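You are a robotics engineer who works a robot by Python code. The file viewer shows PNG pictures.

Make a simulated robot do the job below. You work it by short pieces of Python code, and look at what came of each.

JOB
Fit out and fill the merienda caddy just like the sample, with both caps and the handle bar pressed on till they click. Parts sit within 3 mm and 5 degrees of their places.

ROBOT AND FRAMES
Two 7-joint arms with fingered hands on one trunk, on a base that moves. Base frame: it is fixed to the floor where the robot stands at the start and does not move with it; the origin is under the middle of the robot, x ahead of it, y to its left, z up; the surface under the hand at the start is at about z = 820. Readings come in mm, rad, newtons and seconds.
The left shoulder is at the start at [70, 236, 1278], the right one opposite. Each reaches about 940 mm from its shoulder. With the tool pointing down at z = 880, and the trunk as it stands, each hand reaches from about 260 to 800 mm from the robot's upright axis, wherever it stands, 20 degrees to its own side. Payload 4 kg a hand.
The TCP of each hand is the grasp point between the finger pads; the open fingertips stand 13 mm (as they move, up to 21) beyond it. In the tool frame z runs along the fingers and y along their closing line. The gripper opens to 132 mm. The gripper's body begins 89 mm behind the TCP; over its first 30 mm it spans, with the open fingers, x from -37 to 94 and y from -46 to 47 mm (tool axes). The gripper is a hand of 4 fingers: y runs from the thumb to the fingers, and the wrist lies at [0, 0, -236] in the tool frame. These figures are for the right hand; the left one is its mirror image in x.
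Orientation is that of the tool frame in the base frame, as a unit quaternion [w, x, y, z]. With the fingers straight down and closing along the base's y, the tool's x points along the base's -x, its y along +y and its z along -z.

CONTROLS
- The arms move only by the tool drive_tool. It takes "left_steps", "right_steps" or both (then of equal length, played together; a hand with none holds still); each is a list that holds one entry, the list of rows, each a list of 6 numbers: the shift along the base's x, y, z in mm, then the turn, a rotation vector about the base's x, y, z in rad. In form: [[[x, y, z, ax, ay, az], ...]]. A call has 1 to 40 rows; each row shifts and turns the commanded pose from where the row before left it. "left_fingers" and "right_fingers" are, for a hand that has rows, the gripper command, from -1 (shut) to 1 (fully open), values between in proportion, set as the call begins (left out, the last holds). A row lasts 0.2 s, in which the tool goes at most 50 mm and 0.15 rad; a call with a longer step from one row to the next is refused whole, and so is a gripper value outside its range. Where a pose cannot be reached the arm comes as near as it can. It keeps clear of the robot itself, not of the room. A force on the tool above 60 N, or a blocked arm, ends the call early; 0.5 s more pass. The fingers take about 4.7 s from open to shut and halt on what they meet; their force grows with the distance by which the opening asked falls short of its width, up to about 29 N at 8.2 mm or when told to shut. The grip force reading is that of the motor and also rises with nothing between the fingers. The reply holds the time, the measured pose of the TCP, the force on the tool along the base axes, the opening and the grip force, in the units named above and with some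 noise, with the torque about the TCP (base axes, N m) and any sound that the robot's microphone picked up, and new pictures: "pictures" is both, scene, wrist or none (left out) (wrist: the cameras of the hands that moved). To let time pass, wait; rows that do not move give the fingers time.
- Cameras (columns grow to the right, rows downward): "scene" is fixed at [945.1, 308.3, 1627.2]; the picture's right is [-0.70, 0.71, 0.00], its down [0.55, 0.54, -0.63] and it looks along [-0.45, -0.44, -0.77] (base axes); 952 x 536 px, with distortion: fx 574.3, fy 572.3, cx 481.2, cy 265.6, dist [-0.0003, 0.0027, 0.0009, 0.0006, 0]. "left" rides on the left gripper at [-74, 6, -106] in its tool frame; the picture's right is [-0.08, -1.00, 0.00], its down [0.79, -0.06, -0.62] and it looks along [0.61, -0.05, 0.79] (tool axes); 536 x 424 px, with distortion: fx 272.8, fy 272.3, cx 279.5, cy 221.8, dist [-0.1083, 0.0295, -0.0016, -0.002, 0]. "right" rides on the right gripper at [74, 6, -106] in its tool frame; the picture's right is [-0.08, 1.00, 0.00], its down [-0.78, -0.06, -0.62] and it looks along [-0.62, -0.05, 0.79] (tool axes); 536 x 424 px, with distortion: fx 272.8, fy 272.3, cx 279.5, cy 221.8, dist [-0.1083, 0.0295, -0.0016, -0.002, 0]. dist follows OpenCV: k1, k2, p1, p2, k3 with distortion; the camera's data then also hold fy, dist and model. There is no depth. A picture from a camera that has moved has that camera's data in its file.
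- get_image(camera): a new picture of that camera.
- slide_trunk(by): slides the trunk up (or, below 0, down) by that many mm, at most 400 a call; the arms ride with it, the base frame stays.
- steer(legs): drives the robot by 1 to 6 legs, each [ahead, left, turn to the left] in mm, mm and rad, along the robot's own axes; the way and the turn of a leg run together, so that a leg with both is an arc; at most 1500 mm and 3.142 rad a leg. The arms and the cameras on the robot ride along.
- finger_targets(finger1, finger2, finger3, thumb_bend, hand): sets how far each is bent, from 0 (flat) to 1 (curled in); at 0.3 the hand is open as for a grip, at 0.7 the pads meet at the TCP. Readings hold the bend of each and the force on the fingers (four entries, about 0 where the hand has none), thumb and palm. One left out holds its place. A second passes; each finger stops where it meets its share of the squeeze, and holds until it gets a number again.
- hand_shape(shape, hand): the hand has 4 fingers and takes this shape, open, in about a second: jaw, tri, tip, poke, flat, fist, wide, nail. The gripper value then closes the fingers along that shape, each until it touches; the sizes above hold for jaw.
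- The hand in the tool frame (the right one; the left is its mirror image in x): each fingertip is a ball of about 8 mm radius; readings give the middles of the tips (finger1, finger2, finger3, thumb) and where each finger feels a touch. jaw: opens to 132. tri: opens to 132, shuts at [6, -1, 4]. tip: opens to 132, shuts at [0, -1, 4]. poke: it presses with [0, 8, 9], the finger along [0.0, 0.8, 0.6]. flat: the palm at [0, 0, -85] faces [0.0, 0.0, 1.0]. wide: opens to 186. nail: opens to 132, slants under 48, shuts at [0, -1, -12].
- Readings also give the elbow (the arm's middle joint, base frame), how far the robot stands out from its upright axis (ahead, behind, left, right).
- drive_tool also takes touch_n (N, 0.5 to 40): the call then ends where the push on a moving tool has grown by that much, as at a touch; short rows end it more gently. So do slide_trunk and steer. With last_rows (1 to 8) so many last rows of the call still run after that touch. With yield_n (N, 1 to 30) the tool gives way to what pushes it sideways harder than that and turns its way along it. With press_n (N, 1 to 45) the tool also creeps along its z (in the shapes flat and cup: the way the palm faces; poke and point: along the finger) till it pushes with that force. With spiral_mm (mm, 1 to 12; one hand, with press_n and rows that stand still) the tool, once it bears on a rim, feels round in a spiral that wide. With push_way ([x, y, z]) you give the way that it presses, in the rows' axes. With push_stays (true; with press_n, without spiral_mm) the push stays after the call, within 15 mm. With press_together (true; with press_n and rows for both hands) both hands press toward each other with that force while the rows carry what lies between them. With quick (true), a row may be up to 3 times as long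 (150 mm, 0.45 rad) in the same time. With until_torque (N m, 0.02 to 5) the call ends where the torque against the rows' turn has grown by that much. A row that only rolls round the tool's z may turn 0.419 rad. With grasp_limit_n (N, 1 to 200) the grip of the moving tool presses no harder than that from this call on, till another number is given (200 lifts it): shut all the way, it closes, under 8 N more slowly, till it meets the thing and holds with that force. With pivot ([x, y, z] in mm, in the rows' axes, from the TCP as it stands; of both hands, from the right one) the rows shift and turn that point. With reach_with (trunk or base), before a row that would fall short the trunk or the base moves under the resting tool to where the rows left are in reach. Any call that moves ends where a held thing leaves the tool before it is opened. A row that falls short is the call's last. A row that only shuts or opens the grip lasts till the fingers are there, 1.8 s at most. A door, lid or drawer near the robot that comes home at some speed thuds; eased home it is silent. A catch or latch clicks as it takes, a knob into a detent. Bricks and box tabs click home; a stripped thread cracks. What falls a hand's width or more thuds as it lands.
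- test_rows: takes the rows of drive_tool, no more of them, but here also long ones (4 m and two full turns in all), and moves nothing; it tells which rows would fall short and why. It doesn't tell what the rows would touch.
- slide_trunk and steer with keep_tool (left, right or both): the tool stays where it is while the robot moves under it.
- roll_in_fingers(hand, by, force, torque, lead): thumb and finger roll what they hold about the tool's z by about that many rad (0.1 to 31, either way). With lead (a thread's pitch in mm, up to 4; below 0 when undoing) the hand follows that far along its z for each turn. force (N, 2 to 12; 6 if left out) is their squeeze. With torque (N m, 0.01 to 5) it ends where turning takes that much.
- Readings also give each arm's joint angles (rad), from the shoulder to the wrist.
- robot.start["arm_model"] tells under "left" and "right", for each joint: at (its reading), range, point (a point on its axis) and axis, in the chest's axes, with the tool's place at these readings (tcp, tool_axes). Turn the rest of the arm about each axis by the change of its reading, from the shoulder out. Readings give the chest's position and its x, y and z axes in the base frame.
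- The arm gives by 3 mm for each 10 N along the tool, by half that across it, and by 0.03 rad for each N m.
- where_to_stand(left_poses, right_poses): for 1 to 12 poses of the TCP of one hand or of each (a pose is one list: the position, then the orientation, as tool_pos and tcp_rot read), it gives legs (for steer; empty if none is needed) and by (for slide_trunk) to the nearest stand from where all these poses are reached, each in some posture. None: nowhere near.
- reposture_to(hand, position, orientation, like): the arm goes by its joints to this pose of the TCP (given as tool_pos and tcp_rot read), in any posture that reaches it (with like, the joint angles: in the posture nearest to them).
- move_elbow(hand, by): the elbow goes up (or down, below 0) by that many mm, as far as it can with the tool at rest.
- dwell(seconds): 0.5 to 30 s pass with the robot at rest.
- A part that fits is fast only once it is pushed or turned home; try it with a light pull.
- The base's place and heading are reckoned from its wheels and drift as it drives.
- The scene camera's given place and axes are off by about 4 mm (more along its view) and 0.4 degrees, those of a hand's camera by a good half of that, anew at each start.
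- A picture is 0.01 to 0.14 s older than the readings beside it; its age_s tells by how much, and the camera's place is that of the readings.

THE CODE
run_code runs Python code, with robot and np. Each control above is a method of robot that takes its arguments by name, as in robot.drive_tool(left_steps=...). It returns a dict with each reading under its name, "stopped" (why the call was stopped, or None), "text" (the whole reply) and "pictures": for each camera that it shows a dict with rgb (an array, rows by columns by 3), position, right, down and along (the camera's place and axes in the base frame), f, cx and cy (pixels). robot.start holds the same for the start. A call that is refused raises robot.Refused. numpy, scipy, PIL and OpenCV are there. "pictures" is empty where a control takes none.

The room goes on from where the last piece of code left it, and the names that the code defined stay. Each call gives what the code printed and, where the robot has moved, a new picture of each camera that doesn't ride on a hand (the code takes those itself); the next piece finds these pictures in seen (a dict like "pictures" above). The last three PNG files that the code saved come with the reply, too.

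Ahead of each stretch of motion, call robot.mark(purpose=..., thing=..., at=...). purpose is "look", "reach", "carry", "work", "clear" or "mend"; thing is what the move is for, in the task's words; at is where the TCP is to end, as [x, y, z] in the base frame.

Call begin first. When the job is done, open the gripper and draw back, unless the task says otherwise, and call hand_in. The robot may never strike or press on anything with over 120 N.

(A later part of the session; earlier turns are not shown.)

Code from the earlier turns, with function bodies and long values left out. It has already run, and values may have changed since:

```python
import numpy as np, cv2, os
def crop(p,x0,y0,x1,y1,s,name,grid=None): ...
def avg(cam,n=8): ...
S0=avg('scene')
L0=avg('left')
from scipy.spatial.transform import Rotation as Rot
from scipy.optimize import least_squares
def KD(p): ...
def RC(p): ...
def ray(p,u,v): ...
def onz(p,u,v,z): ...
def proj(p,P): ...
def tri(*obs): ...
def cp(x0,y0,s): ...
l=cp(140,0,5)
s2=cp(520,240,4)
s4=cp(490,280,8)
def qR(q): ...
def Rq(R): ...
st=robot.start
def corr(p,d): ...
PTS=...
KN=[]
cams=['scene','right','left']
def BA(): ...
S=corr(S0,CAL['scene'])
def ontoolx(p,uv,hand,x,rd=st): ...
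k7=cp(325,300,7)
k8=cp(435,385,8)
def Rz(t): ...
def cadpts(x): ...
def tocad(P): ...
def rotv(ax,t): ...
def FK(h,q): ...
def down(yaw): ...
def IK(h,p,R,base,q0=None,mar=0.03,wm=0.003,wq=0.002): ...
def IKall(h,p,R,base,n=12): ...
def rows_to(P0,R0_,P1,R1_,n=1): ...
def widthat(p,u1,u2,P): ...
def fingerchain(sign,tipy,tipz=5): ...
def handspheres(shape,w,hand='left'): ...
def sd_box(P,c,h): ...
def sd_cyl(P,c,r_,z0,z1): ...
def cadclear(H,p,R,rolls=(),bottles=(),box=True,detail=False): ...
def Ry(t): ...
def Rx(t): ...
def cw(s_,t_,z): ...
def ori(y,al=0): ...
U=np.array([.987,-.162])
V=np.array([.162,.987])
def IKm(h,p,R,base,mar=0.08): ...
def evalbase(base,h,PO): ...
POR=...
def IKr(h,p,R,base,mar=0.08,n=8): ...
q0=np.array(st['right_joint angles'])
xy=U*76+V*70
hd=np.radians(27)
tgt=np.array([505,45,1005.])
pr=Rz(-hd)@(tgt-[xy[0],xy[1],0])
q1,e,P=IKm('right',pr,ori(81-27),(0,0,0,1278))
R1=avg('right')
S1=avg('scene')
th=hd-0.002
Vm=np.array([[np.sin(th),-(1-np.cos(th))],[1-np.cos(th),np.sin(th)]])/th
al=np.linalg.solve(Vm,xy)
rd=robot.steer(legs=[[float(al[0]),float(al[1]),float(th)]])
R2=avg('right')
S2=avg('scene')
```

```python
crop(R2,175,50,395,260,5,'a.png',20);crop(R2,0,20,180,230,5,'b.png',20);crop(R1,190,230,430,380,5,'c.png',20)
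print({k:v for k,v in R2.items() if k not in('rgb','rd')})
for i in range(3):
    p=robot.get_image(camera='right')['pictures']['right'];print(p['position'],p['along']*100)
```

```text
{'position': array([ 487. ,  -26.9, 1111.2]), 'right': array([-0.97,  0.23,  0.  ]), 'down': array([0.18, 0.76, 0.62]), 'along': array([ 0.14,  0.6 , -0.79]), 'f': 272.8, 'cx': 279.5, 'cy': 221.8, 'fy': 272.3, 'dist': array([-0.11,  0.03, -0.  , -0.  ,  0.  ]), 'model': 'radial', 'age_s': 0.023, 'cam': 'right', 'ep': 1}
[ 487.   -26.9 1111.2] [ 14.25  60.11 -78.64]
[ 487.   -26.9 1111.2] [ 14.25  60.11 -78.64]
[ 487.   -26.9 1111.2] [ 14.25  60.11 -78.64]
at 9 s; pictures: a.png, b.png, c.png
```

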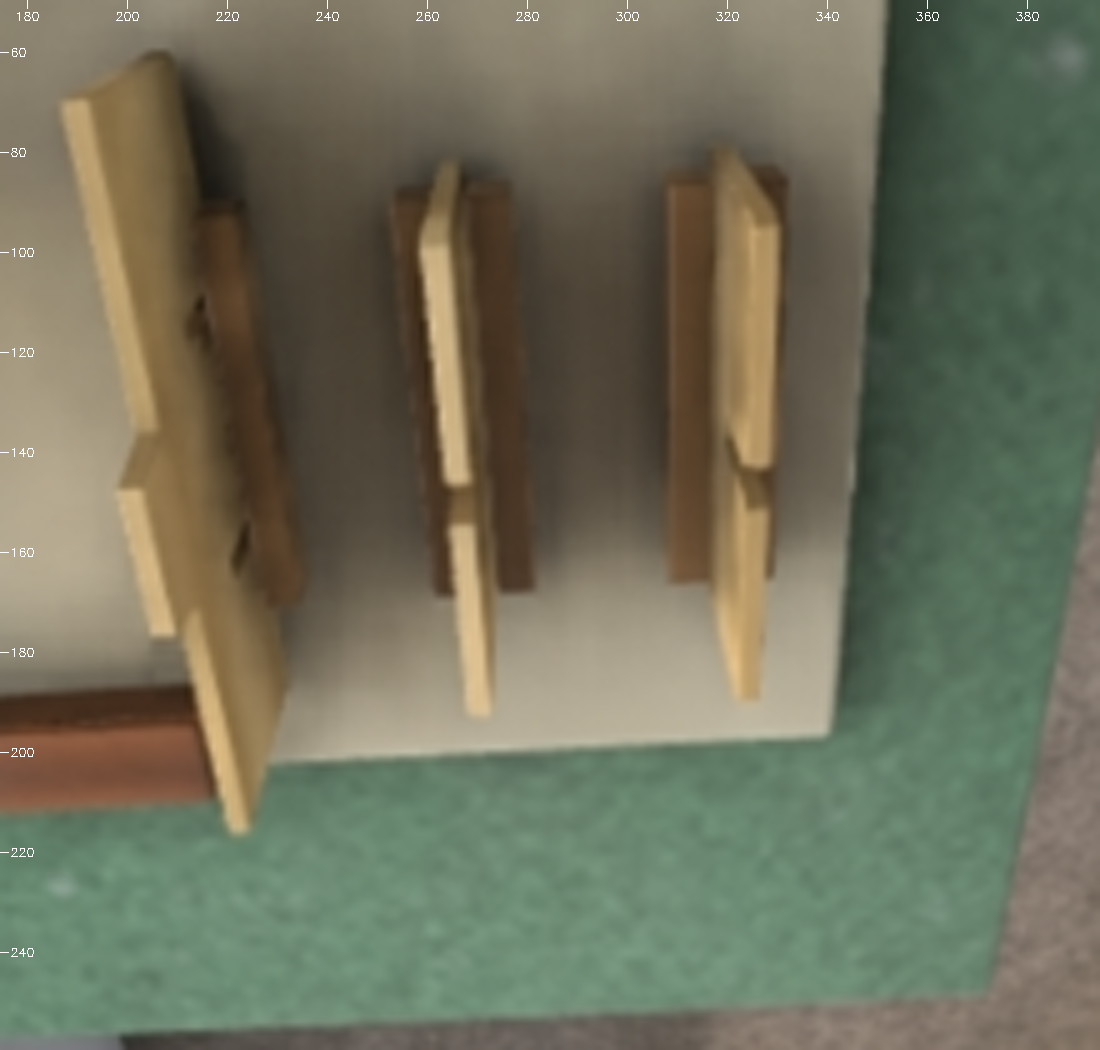

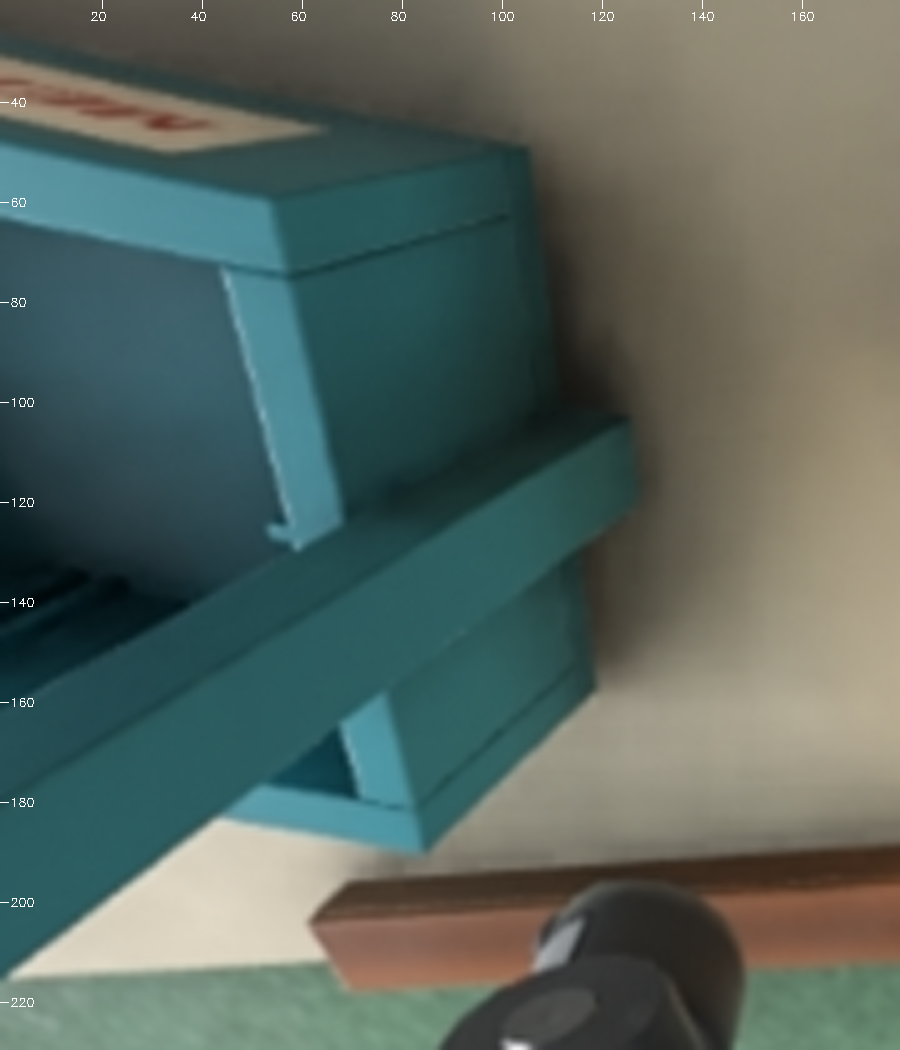

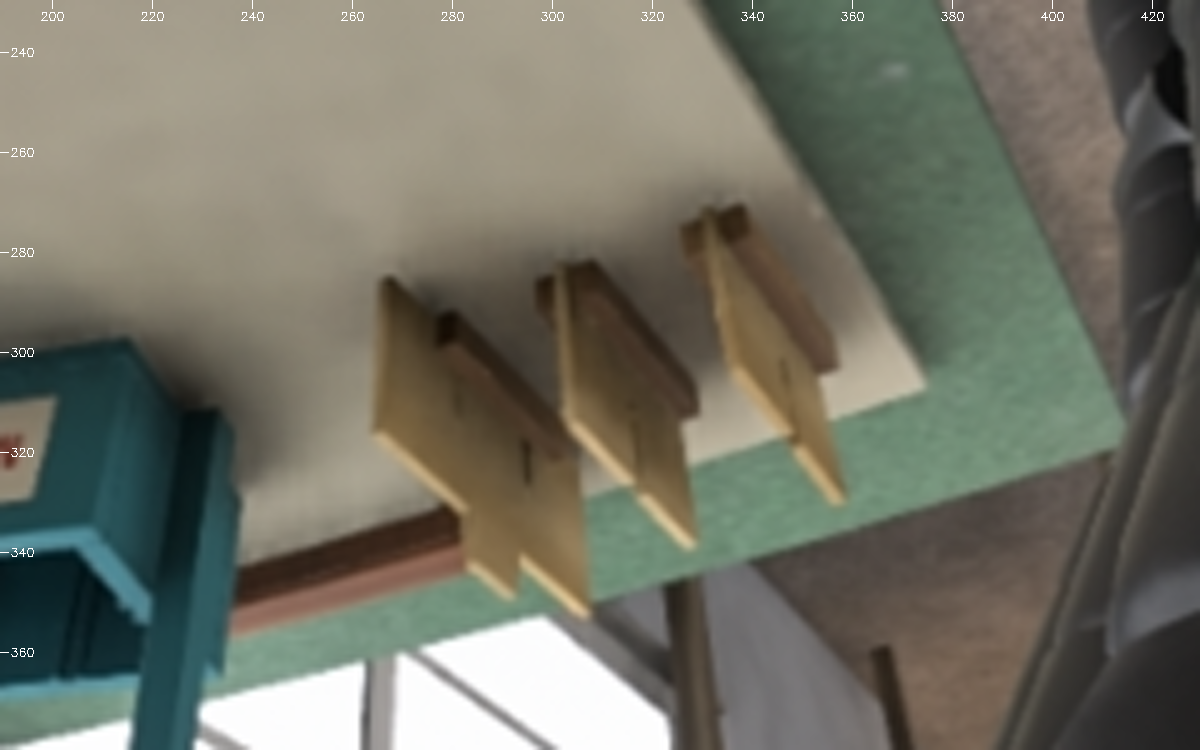

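```python
m1=cp(175,50,5);m2=cp(0,20,5);m3=cp(190,230,5);m4=cp(0,0,2)
def add(n,*o): PTS.setdefault(n,[]).extend(o)
add('tc',(R2,m1(990,993)),(R1,m3(1134,444)))
add('bc',(R2,m1(831,737)),(R1,m3(928,387)))
add('speck',(R2,m1(1065,57)),(R1,m3(894,70)))
add('speck2',(R2,m1(62,887)),(S0,k8(922,622)))
add('d1a',(R2,m1(747,698)),(R1,m3(838,502)))
add('d1b',(R2,m1(765,226)),(L0,l(1135,163)),(S0,s4(607,117)),(R1,m3(735,366)))
add('d2a',(R2,m1(478,715)),(S0,s4(715,541)),(R1,m3(690,547)))
add('d2b',(R2,m1(434,245)),(S0,s4(415,242)),(R1,m3(569,418)))
add('dla',(R2,m1(238,833)),(S0,s4(597,775)),(R1,m3(585,615)))
add('dlb',(R2,m1(74,101)),(S0,s4(141,280)),(R1,m3(380,433)))
add('taba',(R2,m1(164,636)),(S0,s4(413,518)),(R1,m3(511,597)))
add('tabb',(R2,m1(130,489)),(S0,s4(320,424)),(R1,m3(472,565)))
add('c--',(R2,m2(273,202)),(S0,k7(901,216)),(R1,m3(92,528)))
add('c-+',(R2,m2(429,855)),(S0,k7(1072,645)))
add('cb-+',(R2,m2(597,688)),(S0,k7(1078,795)))
add('cb--',(R2,m2(530,149)),(R1,m3(128,338)))
add('ci--',(R2,m2(220,266)),(S0,k7(873,265)))
add('ci-+',(R2,m2(360,799)),(S0,k7(1010,624)))
add('hb1',(R2,m2(309,922)),(S0,k8(76,700)))
add('hb2',(R2,m2(347,990)),(S0,k8(148,800)))
add('leaf2',(R1,m4(127,366)));add('sb',(R1,m4(99,446)));add('ybt',(R1,m4(141,521)))
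def epo(P,e): return Rz(e[2])@P+[e[0],e[1],0]
def fullcam(p,d,e,pp):
    q=corr(p,d+pp)
    if p['cam']!='scene' and p['ep']==0:
        q['position']=epo(q['position'],e)
        for k in('right','down','along'): q[k]=Rz(e[2])@q[k]
    return q
ZEQ=[('tc','speck',0),('tc','speck2',0),('bc','sb',0),('leaf1','sb',1),('leaf2','sb',1),('ybt','rbt',0),('st1','st2',0),('bar1','bar3',0),('bar2','bar4',0),('cb-+','bc',0),('cb--','bc',0),('c--','c-+',0),('c--','ci--',0),('c--','ci-+',0),('c--','st1',0),('d1a','d1b',0),('d2a','d2b',0),('dla','dlb',0),('d1a','d2a',0),('taba','tabb',0)]
def BA():
    names=list(PTS);pics=list({id(p):p for n in names for p,_ in PTS[n]}.values());hp=[p for p in pics if p['cam']!='scene']
    o=21+6*len(hp)
    X0=np.concatenate([np.zeros(o)]+[tri(*[(p,*ob) for p,ob in PTS[n]])[0] for n in names])
    OB={id(p):([i for i,n in enumerate(names) for q,_ in PTS[n] if q is p],np.array([ob for n in names for q,ob in PTS[n] if q is p])) for p in pics}
    def camsof(x):
        d={c_:x[6*i:6*i+6] for i,c_ in enumerate(cams)};pp={id(p):x[21+6*i:27+6*i] for i,p in enumerate(hp)}
        return {id(p):fullcam(p,d[p['cam']],x[18:21],pp.get(id(p),0)) for p in pics}
    def f(x):
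        res=[x[:6]/np.array([3,3,5,.006,.006,.006]),x[6:12]/np.array([1.5,1.5,2.5,.003,.003,.003]),x[12:18]/np.array([1.5,1.5,2.5,.003,.003,.003]),x[18:21]/np.array([2,2,.005]),x[21:o]/np.tile([.4,.4,.4,.0015,.0015,.0015],len(hp))]
        cc=camsof(x);X=x[o:].reshape(-1,3);Z={n:X[i,2] for i,n in enumerate(names)}
        for p in pics: res.append(((proj(cc[id(p)],X[OB[id(p)][0]])-OB[id(p)][1])/0.4).ravel())
        for p,Xk,ob,s_ in KN: res.append((proj(cc[id(S0)],epo(Xk,x[18:21]) if p.get('ep',1)==0 else Xk)[0]-ob)/s_)
        res.append(np.array([Z[a_]-Z[b_]-d_ for a_,b_,d_ in ZEQ])/0.3)
        res.append([(Z['tc']-820)/3])
        return np.concatenate(res)
    s=least_squares(f,X0,x_scale='jac',loss='soft_l1',max_nfev=25)
    x=s.x;print('cost',s.cost,len(s.fun)-len(X0),'epoch',x[18:20],np.degrees(x[20]))
    sd=np.sqrt(np.diag(np.linalg.inv(s.jac.T@s.jac)))
    for i,c_ in enumerate(cams): print(c_,x[6*i:6*i+3],np.degrees(x[6*i+3:6*i+6]),'sd',sd[6*i:6*i+3],np.degrees(sd[6*i+3:6*i+6]))
    return {c_:x[6*i:6*i+6] for i,c_ in enumerate(cams)},{n:x[o+3*i:o+3+3*i] for i,n in enumerate(names)},camsof(x)
CAL,W,CC=BA()
for k,v in W.items(): print(k,v,[np.round(proj(CC[id(p)],v)[0]-o,1).tolist() for p,o in PTS[k]])
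S=CC[id(S0)]
```

```text
cost 48.456276235886676 106 epoch [-0.03 -1.08] -0.023812256308627884
scene [-0.24  1.05 -1.7 ] [-0.09  0.39  0.31] sd [2.06 2.08 1.72] [0.14 0.13 0.13]
right [ 0.04 -0.93  3.18] [-0.07  0.11 -0.03] sd [0.91 1.11 0.75] [0.11 0.12 0.11]
left [ 0.97  1.74 -0.15] [-0.12 -0.08  0.09] sd [1.33 1.61 1.55] [0.2  0.16 0.16]
tc [417.53 274.48 820.83] [[-0.0, -0.9], [-0.5, 0.2], [-0.7, 0.1], [-0.2, -0.6]]
bc [456.12 164.15 834.45] [[0.3, -1.3], [0.3, -0.3], [-0.0, 0.1], [0.2, 1.0]]
speck [394.09  29.2  820.85] [[0.1, 0.1], [0.1, 0.2], [-0.1, -0.0], [-0.1, 0.0]]
d1a [476.88 113.89 890.02] [[-0.3, 0.2], [1.0, -0.1], [0.2, 0.6], [0.5, -0.0]]
leaf1 [ 595.56 -450.69  835.4 ] [[0.0, -0.0], [-0.0, 0.0]]
leaf2 [ 619.61 -308.71  835.06] [[0.4, -0.9], [0.2, -0.1], [-0.7, 0.7]]
ybt [ 619.26 -248.15  917.74] [[0.3, 0.0], [-0.1, 0.7], [0.1, -0.2]]
rbt [ 730.52 -159.57  917.69] [[0.1, -0.1], [-0.0, 0.2]]
rct [ 794.88 -194.88  857.36] [[-0.2, -0.1], [0.2, -0.2]]
yct [ 902.56 -130.92  858.5 ] [[0.1, 0.0], [-0.2, 0.2]]
sb [ 698.81 -295.68  834.41] [[-0.3, 0.6], [-0.5, -0.4], [0.3, -0.1]]
st1 [ 697.76 -296.5   904.56] [[-0.0, 0.2], [-0.1, -0.2]]
st2 [ 671.35 -445.55  904.53] [[-0.1, -0.2], [0.1, -0.0]]
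bar1 [ 744.23 -284.07 1025.38] [[-0.7, -0.4], [0.5, -0.3]]
bar2 [ 763.35 -287.11 1025.63] [[-0.1, -0.2], [0.2, -0.0]]
bar3 [ 711.74 -471.78 1025.43] [[0.1, 0.3], [-0.1, 0.0]]
bar4 [ 730.14 -475.44 1025.69] [[0.1, 0.4], [-0.2, 0.0]]
speck2 [664.49 173.54 820.83] [[-0.1, -0.1], [0.2, -0.0]]
d1b [462.64  30.05 890.13] [[-0.2, -0.4], [-0.5, 0.1], [0.5, 0.1], [-0.1, 0.1]]
d2a [526.64 105.25 890.02] [[0.1, -0.0], [-0.5, 0.4], [0.2, -0.2]]
d2b [512.22  21.76 889.88] [[-0.2, -0.2], [0.3, -0.1], [0.2, 0.6]]
dla [579.9  120.25 890.97] [[0.2, -0.1], [-0.4, 0.2], [0.1, 0.2]]
dlb [556.96 -10.55 890.94] [[0.2, 0.1], [-0.1, -0.2], [-0.8, 0.1]]
taba [570.55  67.53 907.08] [[0.1, -0.2], [-0.4, 0.3], [0.2, 0.4]]
tabb [566.02  42.09 907.06] [[0.0, 0.1], [0.1, -0.2], [-0.3, -0.1]]
c-- [640.84 -42.43 904.52] [[0.0, 0.1], [0.2, -0.1], [-0.4, -0.2]]
c-+ [686.95  54.05 904.54] [[-0.2, -0.2], [0.6, 0.1]]
cb-+ [687.27  53.75 834.66] [[0.6, -0.2], [-0.4, 0.6]]
cb-- [641.79 -42.52 834.52] [[-0.1, 0.1], [0.1, -0.9]]
ci-- [653.9  -37.85 904.55] [[0.0, -0.0], [0.0, 0.1]]
ci-+ [692.32  41.07 904.4 ] [[-0.1, 0.2], [0.0, -0.2]]
hb1 [784.32  84.51 849.46] [[-0.1, -0.1], [0.2, 0.1]]
hb2 [788.12 104.63 850.36] [[0.3, 0.2], [-0.5, -0.1]]
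at 9 s; pictures: none, as the robot has not moved
```

```python
from scipy.spatial.transform import Slerp
from scipy.ndimage import gaussian_filter1d
ZB=834.45
def pose(r=None):
    r=r or rd; return np.array(r['right_tool_pos'],float),qR(r['right_tcp_rot'])
def gw(w): return float(np.clip(2*w/132-1,-1,1))
def mkrows(wps,v=32,w=0.11,blend=12,nmin=1,start=None):
    P0,R0_=start or pose()
    Ps=[P0]+[np.array(p,float) for p,_ in wps];Rs=[R0_]+[R for _,R in wps]
    L=[max(np.linalg.norm(Ps[i+1]-Ps[i]),Rot.from_matrix(Rs[i+1]@Rs[i].T).magnitude()*v/w,1e-3) for i in range(len(wps))]
    s=np.r_[0,np.cumsum(L)];N=600;ss=np.linspace(0,s[-1],N)
    P=np.stack([np.interp(ss,s,[p[k] for p in Ps]) for k in range(3)],1)
    Q=Slerp(s,Rot.from_matrix(Rs))(np.clip(ss,0,s[-1])).as_quat()
    for i in range(1,N):
        if Q[i]@Q[i-1]<0:Q[i]*=-1
    if len(wps)>1 and blend>0:
        X=np.c_[P,Q];X=np.r_[2*X[0]-X[:0:-1],X,2*X[-1]-X[-2::-1]]
        X=gaussian_filter1d(X,min(blend/s[-1]*N,N/5),axis=0)[N-1:2*N-1];P=X[:,:3];Q=X[:,3:]
    n=int(min(40,max(nmin,np.ceil(s[-1]/v)+(2 if s[-1]>v*0.3 else 0))))
    wt=np.minimum(1,np.minimum(np.arange(1,n+1),np.arange(n,0,-1))/3.);t=np.r_[0,np.cumsum(wt)]/wt.sum()*(N-1)
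    Pi=np.stack([np.interp(t,np.arange(N),P[:,k]) for k in range(3)],1);Qi=Rot.from_quat(np.stack([np.interp(t,np.arange(N),Q[:,k]) for k in range(4)],1))
    return [[float(x) for x in np.r_[Pi[i+1]-Pi[i],(Qi[i+1]*Qi[i].inv()).as_rotvec()]] for i in range(n)]
def rowposes(rows,start=None):
    P,R=start or pose();out=[]
    for r_ in rows:
        for k in range(2):
            P=P+np.array(r_[:3])/2;R=Rot.from_rotvec(np.array(r_[3:])/2).as_matrix()@R;out.append((P,R))
    return out
STD=set(robot.start.keys())
def show(r=None):
    r=r or rd;P,R=pose(r)
    print('t',r['clock'],'stopped',r['stopped'],'| P',P,'yaw %.2f'%(np.degrees(np.arctan2(R[1,1],R[0,1]))-90),'z',np.round(R[:,2],3).tolist(),'| F',r['right_wrist_force'],'T',r['right_torque'],'| w',r['right_gripper_width'],'g',r['right_grasp_force'],r['right_finger forces'])
    print('   tips',r['right_fingertips'],'q',r['right_joint angles'],'chest',r['chest position'])
    for line in r['text'].split('\n'):
        if line.split(':')[0] not in STD and not line.startswith('left'): print('   *',line)
LOG=[]
def drive(rows,w=None,**kw):
    global rd
    if w is not None: kw['right_fingers']=gw(w)
    rd=robot.drive_tool(right_steps=[[[float(x) for x in r_] for r_ in rows]],**kw);LOG.append(rd);show();return rd
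def go(wps,w=None,v=32,wr=0.11,blend=12,nmin=1,test=True,**kw):
    rows=mkrows(wps,v,wr,blend,nmin)
    if test:
        t=robot.test_rows(right_steps=[rows])['text']
        if 'every row is in reach' not in t: print(t);raise Exception('short')
    return drive(rows,w,**kw)
Z6=[0.]*6
def snap(n=4):
    p=avg('right',n);p.update(cam='right',ep=1,rd=rd);s_=avg('scene',n);s_.update(cam='scene',ep=1,rd=rd)
    return p,s_
def C(p): return corr(p,CAL[p['cam']])
d1=(W['d1a']+W['d1b'])/2;d2=(W['d2a']+W['d2b'])/2;dl=(W['dla']+W['dlb'])/2
robot.mark(purpose='reach',thing='first short divider',at=[float(d1[0]),float(d1[1]),881])
go([([d1[0],d1[1],912],ori(80.3))],w=24,nmin=17)
R3,S3=snap()
crop(R3,180,20,380,280,4,'a.png',20);crop(S3,500,200,660,380,6,'b.png',20)
```

```text
t 13.1 stopped None | P [469.8  74.  911.9] yaw 80.51 z [-0.001, 0.002, -1.0] | F [-0.1, -0.5, -0.2] T [0.01, -0.04, 0.0] | w 24.4 g 0.1 [0.0, 0.0, 0.1, 0.0, 0.0, 0.0]
   tips [[23.0, 19.7, 5.3], [0.6, 20.1, 4.7], [-22.6, 19.9, 4.8], [0.5, -21.8, 4.0]] q [1.906, 0.586, -2.176, 2.379, -1.082, -0.096, 0.752] chest [88.3, 58.2, 1279.3]
   * right joints allow a turn about the tool's z of: [2.269, -3.665]
at 13 s; pictures: scene, a.png, b.png
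```

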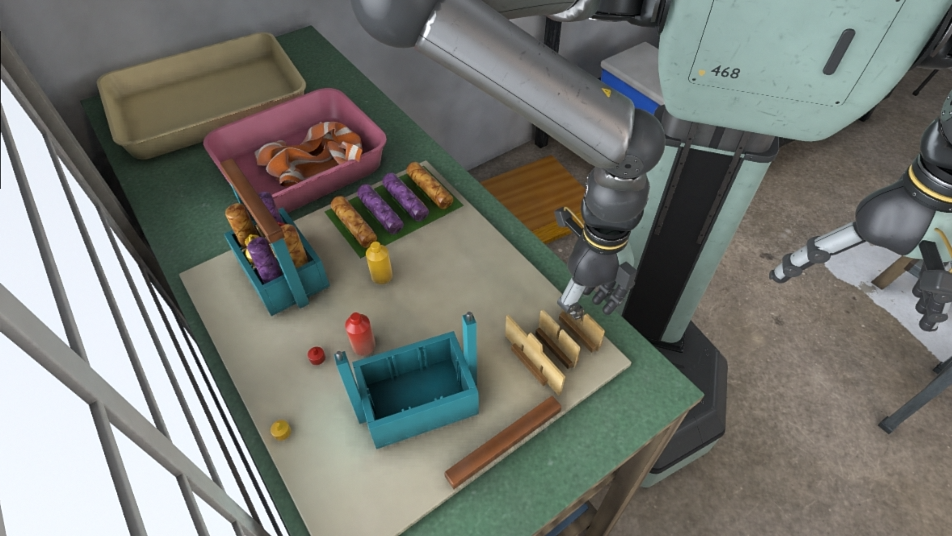

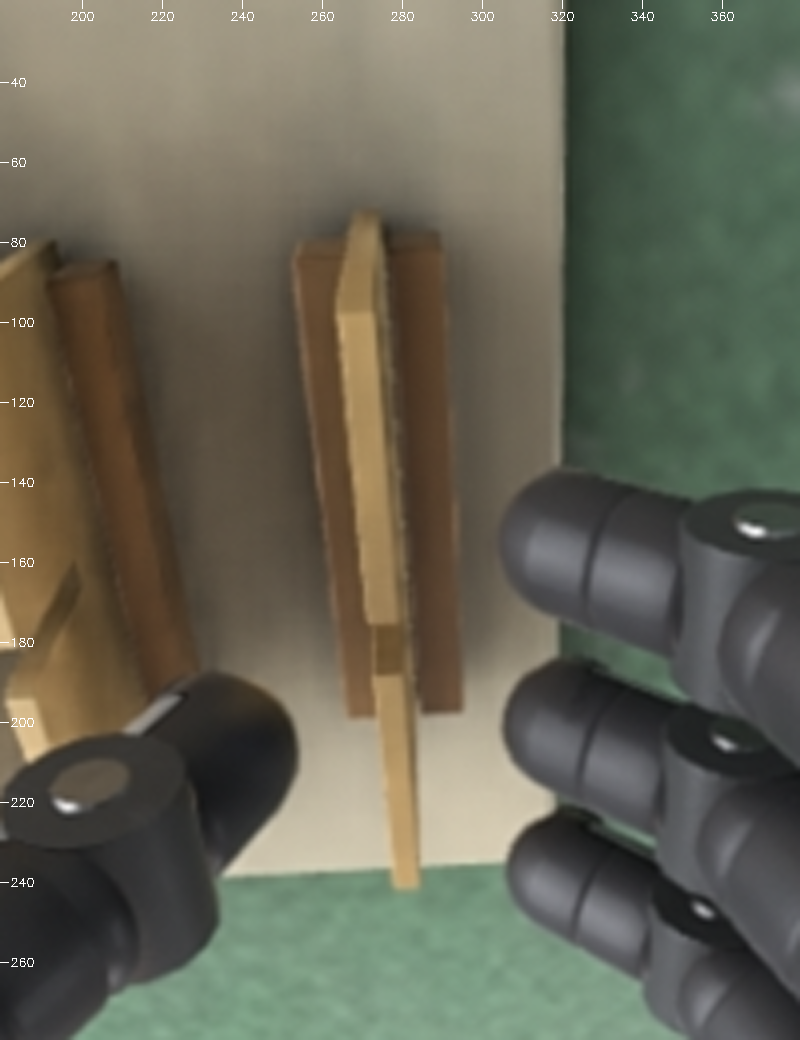

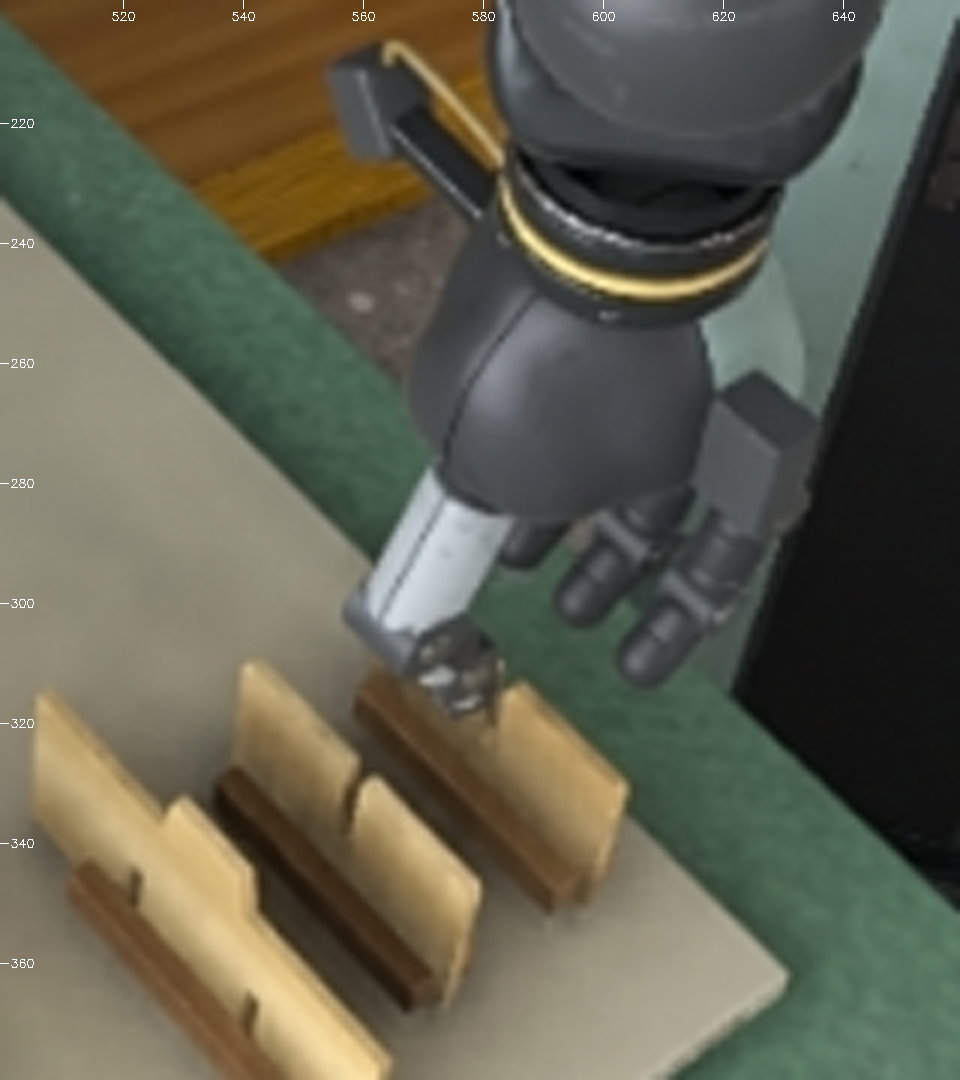

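```python
n1=cp(180,20,4)
def totool(P,r=None):
    p,R=pose(r);return (np.array(P)-p)@R
def fromtool(P,r=None):
    p,R=pose(r);return np.array(P,float)@R.T+p
c3=C(R3)
for q in [(355,312),(386,625),(389,674),(406,888),(336,312),(375,312)]:
    X=onz(c3,*n1(*q),890);print(q,X,totool(X))
X=onz(c3,*n1(367,212),ZB+2);print('bottom',X,totool(X))
print('dip thumb',ontoolx(c3,n1(90,785),'right',10,rd),'f',ontoolx(c3,n1(775,520),'right',33,rd),ontoolx(c3,n1(742,740),'right',10,rd))
tips=np.array(rd['right_fingertips'])
print((proj(c3,fromtool(tips))-[180,20]+.5)*4)
print('scene tips',(proj(S,fromtool(tips))-[500,200]+.5)*6,'cam',proj(S,fromtool([74,6,-106])))
crop(R3,0,0,536,424,2,'a.png',50)
```

```text
(355, 312) [462.89  29.44 890.  ] [45.12 -0.57 21.84]
(386, 625) [469.2   67.63 890.  ] [ 6.4  -0.49 21.89]
(389, 674) [470.64  74.84 890.  ] [-0.93 -0.72 21.9 ]
(406, 888) [477.53 112.61 890.  ] [-39.33  -1.29  21.95]
(336, 312) [464.89  28.94 890.  ] [45.28 -2.62 21.84]
(375, 312) [460.78  29.97 890.  ] [44.95  1.6  21.84]
bottom [462.4   27.64 836.45] [47.05 -0.46 75.39]
dip thumb [ 10.   -30.12 -14.25] f [ 33.    36.81 -12.32] [ 10.    36.08 -13.37]
[[559.3  550.43]
 [561.54 726.9 ]
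 [557.35 872.64]
 [211.37 752.78]]
scene tips [[517.92 548.09]
 [579.19 602.09]
 [642.16 662.35]
 [458.75 680.53]] cam [[565.53 226.98]]
at 13 s; pictures: a.png
```

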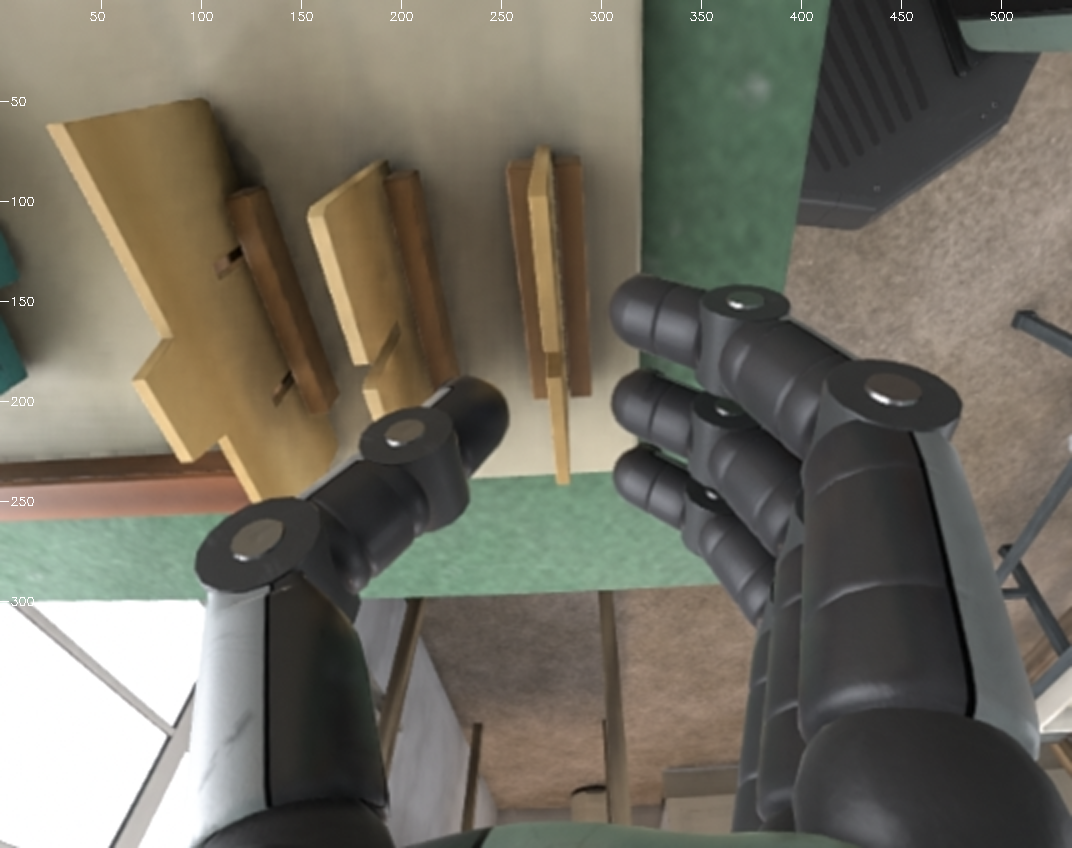

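```python
print('pip thumb',ontoolx(c3,m4(257,540),'right',11,rd),'f',ontoolx(c3,m4(893,389),'right',34,rd))
tg=fromtool([2.4,-0.6,0]);tg[2]=881
go([(tg,ori(80.05))],v=14)
drive([Z6]*2,w=0,grasp_limit_n=20)
R4,S4=snap()
crop(R4,0,0,536,424,2,'a.png',50);crop(R4,200,30,360,290,4,'b.png',20)
```

```text
pip thumb [ 11.   -48.83 -43.61] f [ 34.    47.31 -44.46]
t 14.3 stopped None | P [469.5  70.2 880.4] yaw 80.02 z [-0.003, 0.0, -1.0] | F [0.7, 0.3, 0.0] T [-0.04, 0.0, 0.0] | w 24.4 g 0.1 [0.0, 0.0, 0.0, 0.0, 0.0, 0.0]
   tips [[23.0, 19.7, 5.3], [0.6, 20.1, 4.7], [-22.6, 19.9, 4.8], [0.5, -21.8, 4.0]] q [1.787, 0.602, -2.164, 2.335, -1.101, -0.183, 0.71] chest [88.4, 58.2, 1278.7]
   * right joints allow a turn about the tool's z of: [2.269, -3.665]
t 16.0 stopped None | P [469.3  70.3 880.5] yaw 80.02 z [-0.003, 0.0, -1.0] | F [-0.2, 0.1, 0.5] T [0.0, 0.01, 0.03] | w 0.3 g 20.2 [6.1, 5.7, 5.9, 0.0, 17.4, 0.0]
   tips [[22.8, 7.9, 4.9], [0.2, 8.0, 6.0], [-22.7, 8.2, 5.3], [0.2, -8.1, 3.2]] q [1.789, 0.602, -2.164, 2.335, -1.101, -0.183, 0.712] chest [88.4, 58.2, 1278.7]
   * right_mean force: [-0.33, -0.04, 0.32]
   * right_touch: [[23.0, 2.3, 3.4], [1.3, 1.7, 3.9], [-22.6, 2.1, 4.5], [0.5, -2.0, 3.0]]
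   * right joints allow a turn about the tool's z of: [2.269, -3.665]
at 16 s; pictures: scene, a.png, b.png
```

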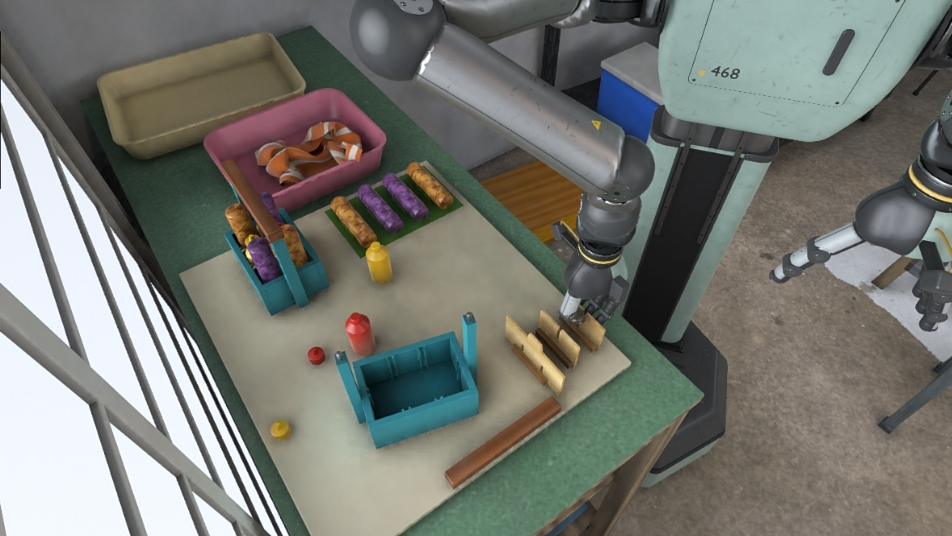

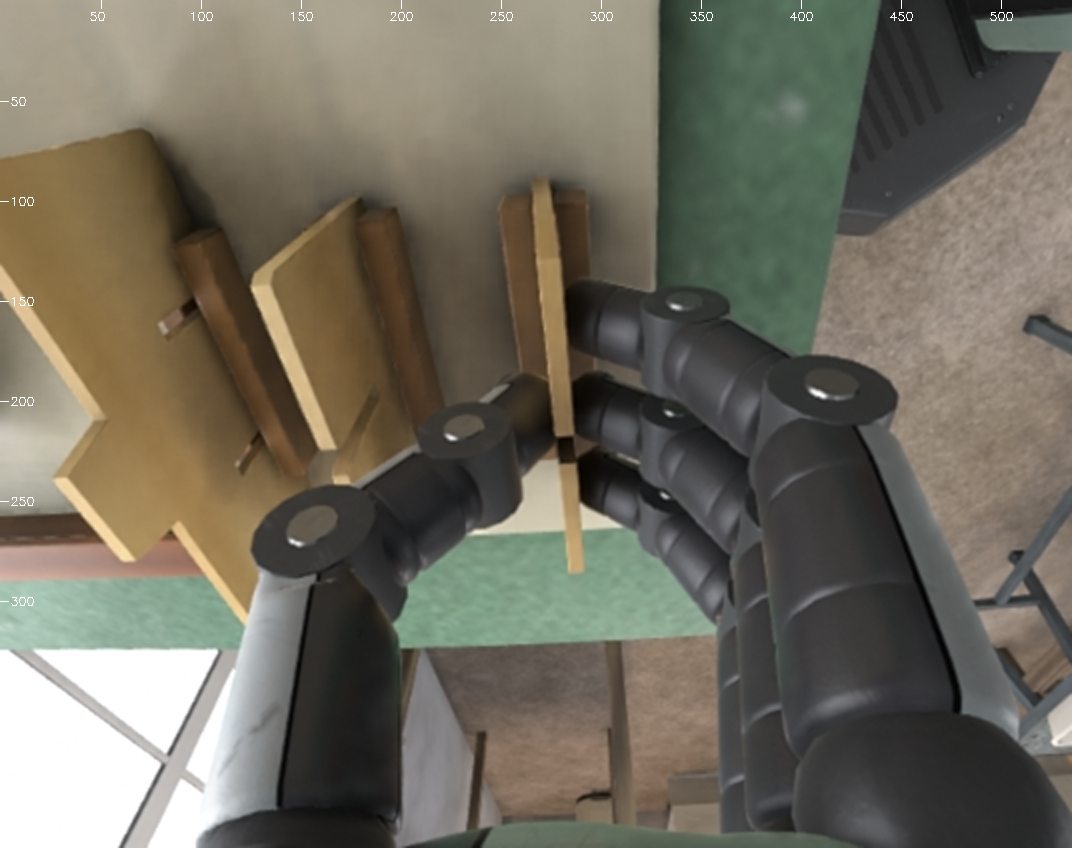

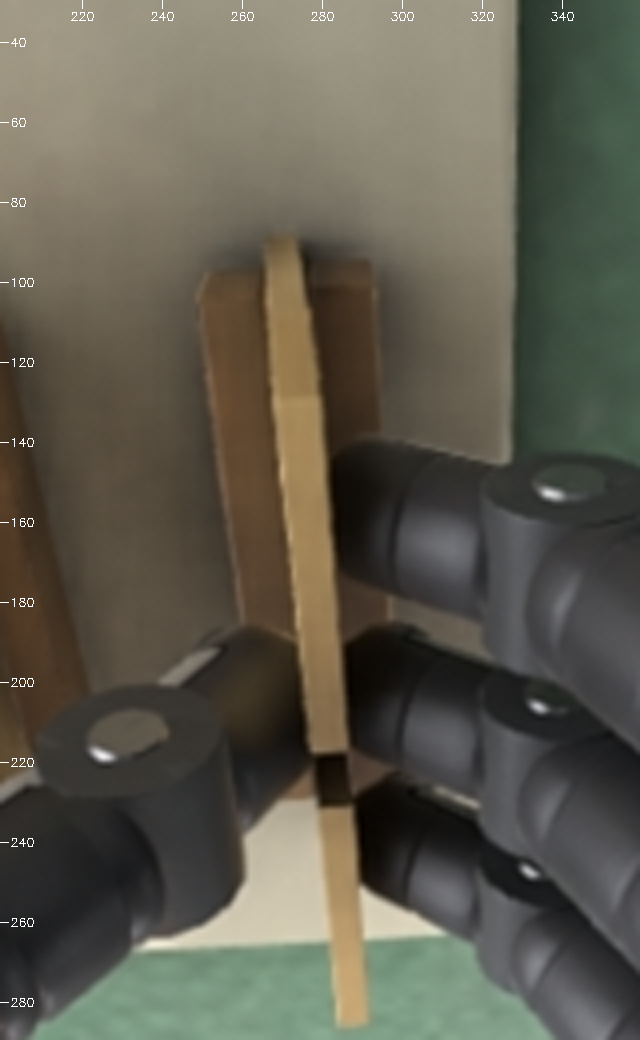

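```python
c4=C(R4)
print('pip thumb',ontoolx(c4,m4(312,525),'right',11,rd),ontoolx(c4,m4(251,537),'right',11,rd),'f',ontoolx(c4,m4(831,384),'right',34,rd),ontoolx(c4,m4(897,395),'right',33,rd))
n2=cp(200,30,4)
for q in [(297,397),(329,752),(336,808),(353,1025)]:
    X=onz(c4,*n2(*q),890);print(q,X,totool(X))
X=onz(c4,*n2(281,235),ZB+2);print('bottom',X,totool(X))
robot.mark(purpose='carry',thing='first short divider',at=[754,-37,891])
P,R=pose()
go([(P+[0,0,60],R),([500,20,975],ori(76))],v=28)
R5,S5=snap()
crop(R5,0,0,536,424,2,'a.png',50);crop(R5,200,30,360,290,4,'b.png',20);crop(S5,480,190,640,350,6,'c.png',20)
```

```text
pip thumb [ 11.   -38.17 -42.36] [ 11.   -48.08 -44.58] f [ 34.    39.3  -44.95] [ 33.    47.54 -46.82]
(297, 397) [459.49  31.23 890.  ] [40.18  2.92 -9.48]
(329, 752) [466.23  69.52 890.  ] [ 1.3   2.92 -9.49]
(336, 808) [467.38  77.39 890.  ] [-6.65  3.14 -9.49]
(353, 1025) [474.31 115.28 890.  ] [-45.17   2.89  -9.5 ]
bottom [461.53  28.14 836.45] [42.86  0.22 44.06]
t 17.9 stopped None | P [501.1  18.8 974.3] yaw 75.78 z [0.005, 0.004, -1.0] | F [0.2, -0.5, -0.2] T [0.01, 0.01, 0.03] | w 0.1 g 8.5 [0.0, 0.1, 0.0, 0.0, 0.0, 0.0]
   tips [[22.9, -3.1, 1.5], [0.8, 11.1, 6.1], [-22.7, -3.1, 1.3], [-0.1, -1.5, 0.6]] q [2.061, 0.871, -2.107, 2.471, -1.237, 0.07, 0.679] chest [88.7, 58.2, 1278.8]
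   * right joints allow a turn about the tool's z of: [2.269, -3.665]
   * heard: thud
at 18 s; pictures: scene, a.png, b.png, c.png
```

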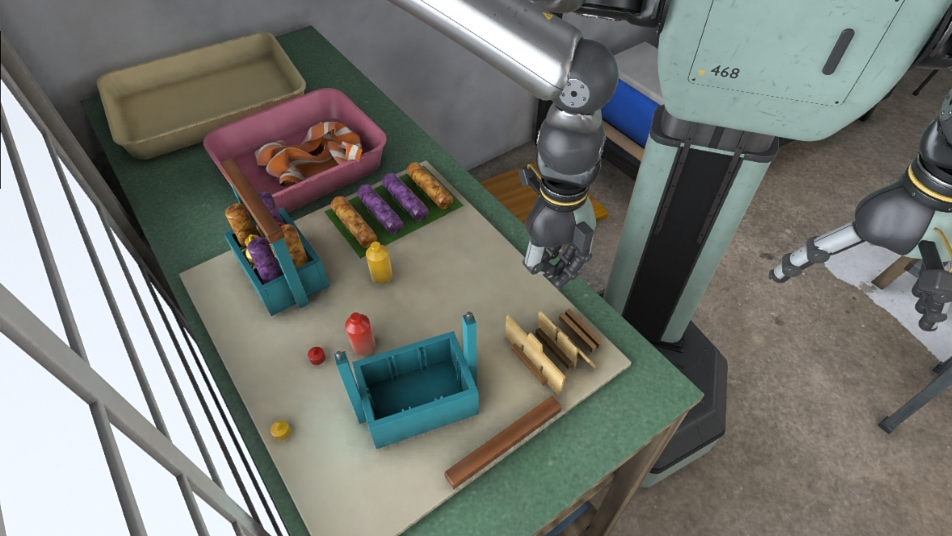

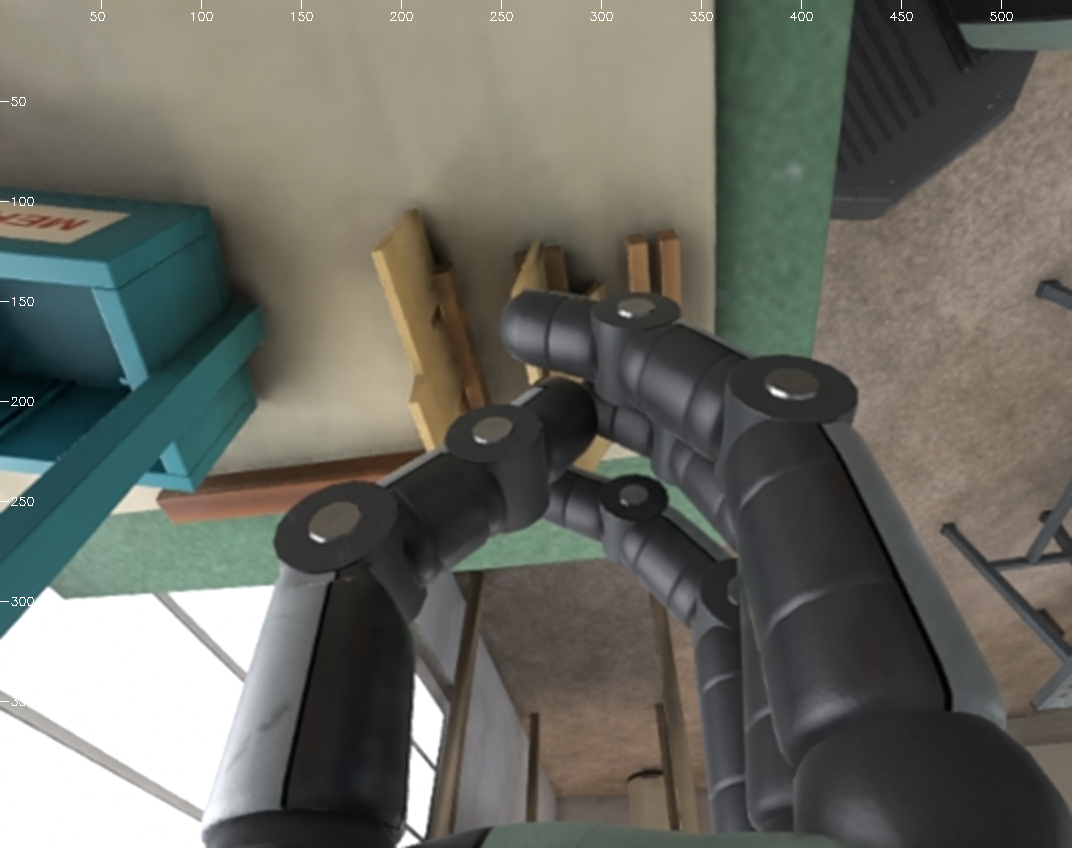

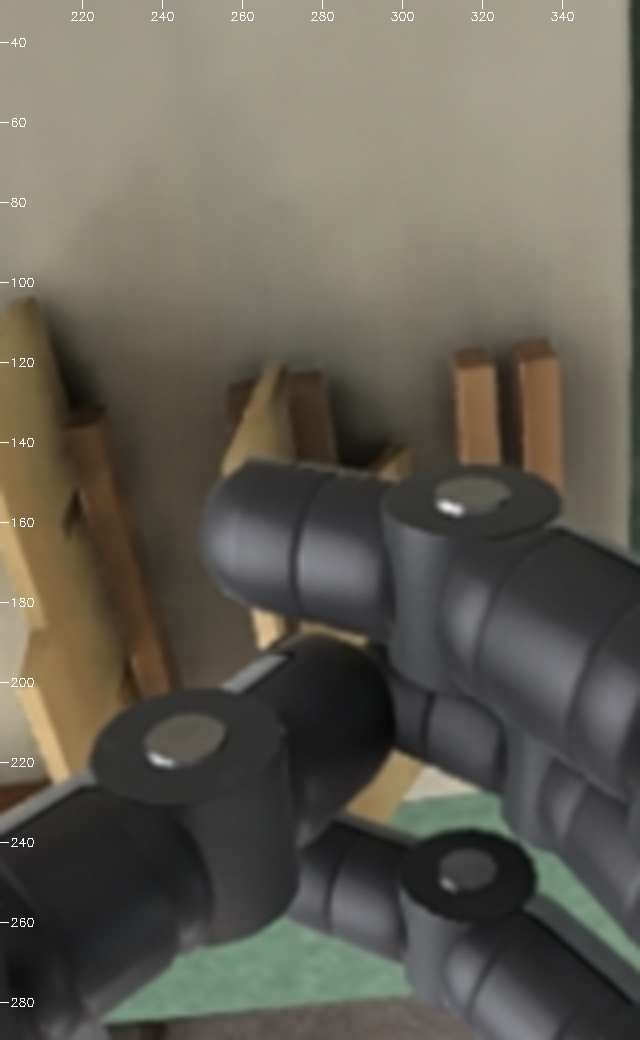

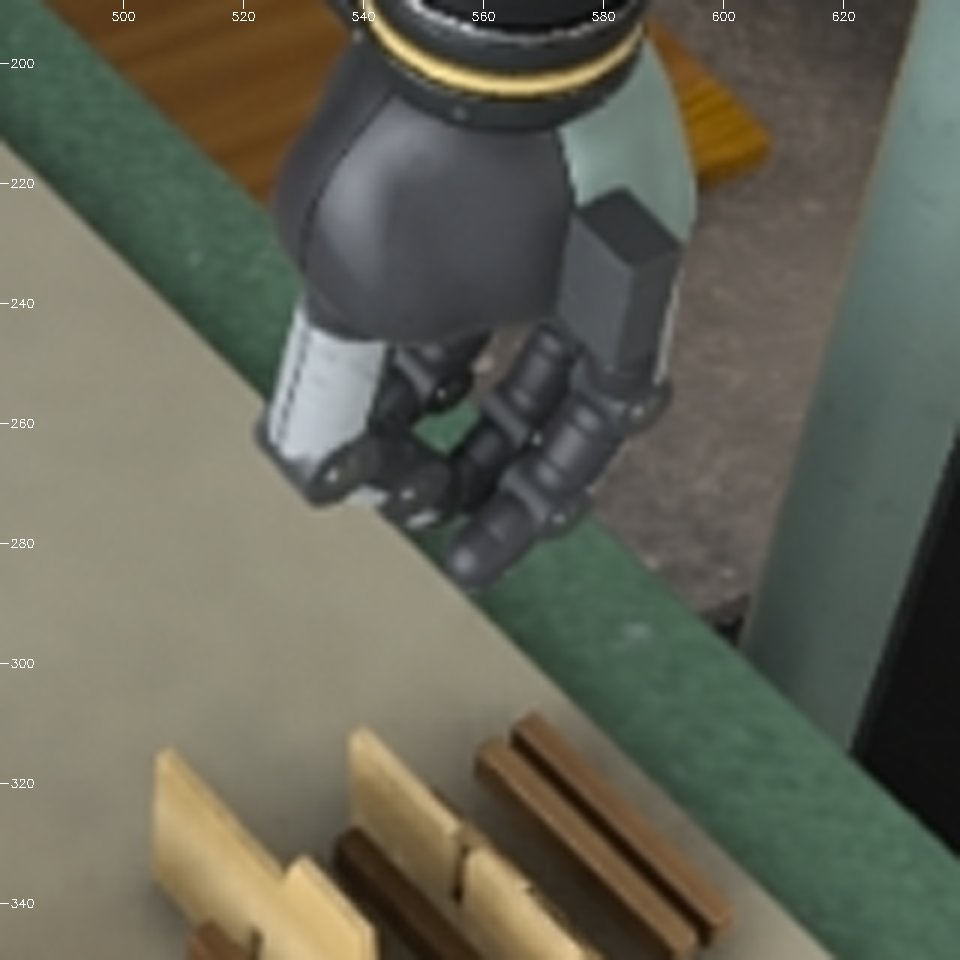

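```python
S5=avg('scene',12);S5.update(cam='scene',ep=1,rd=rd)
crop(S5,520,295,620,385,11,'a.png',10);crop(R5,230,100,360,260,7,'b.png',10)
print(LOG[-1]['text'])
```

```text
clock: 17.9
left_tool_pos: [382.0, 338.6, 1115.4]
left_tcp_rot: [-0.002, -0.233, 0.972, 0.001]
left_wrist_force: [-0.1, -0.4, -0.2]
left_torque: [-0.04, 0.0, 0.0]
left_gripper_width: 131.6
left_grasp_force: 0.1
left_shape: jaw
left_bend: [0.3, 0.3, 0.3, 0.3]
left_finger forces: [0.0, 0.0, 0.0, 0.0, 0.0, 0.0]
left_fingertips: [[-22.6, 73.6, 4.2], [0.1, 74.2, 5.5], [22.8, 74.0, 5.1], [-0.6, -76.4, 4.4]]
left_joint angles: [2.143, 0.583, -1.689, 2.232, -1.431, 0.497, -1.485]
left_elbow: [197.2, 561.3, 1442.6]
right_tool_pos: [501.1, 18.8, 974.3]
right_tcp_rot: [0.003, -0.614, 0.789, 0.0]
right_wrist_force: [0.2, -0.5, -0.2]
right_torque: [0.01, 0.01, 0.03]
right_gripper_width: 0.1
right_grasp_force: 8.5
right_shape: jaw
right_bend: [0.75, 0.68, 0.75, 0.72]
right_finger forces: [0.0, 0.1, 0.0, 0.0, 0.0, 0.0]
right_fingertips: [[22.9, -3.1, 1.5], [0.8, 11.1, 6.1], [-22.7, -3.1, 1.3], [-0.1, -1.5, 0.6]]
right_joint angles: [2.061, 0.871, -2.107, 2.471, -1.237, 0.07, 0.679]
right_elbow: [564.2, -243.9, 1377.6]
right joints allow a turn about the tool's z of: [2.269, -3.665]
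trunk travel left (down, up): [-757.0, 183.0]
robot x, y, heading: [83.8, 54.1, 0.475]
stands out: [494.0, 288.0, 467.0, 563.0]
chest position: [88.7, 58.2, 1278.8]
chest axes: [[0.8908, 0.4543, -0.003], [-0.4543, 0.8908, 0.0006], [0.003, 0.0008, 1.0]]
heard: thud
at 18 s; pictures: a.png, b.png
```

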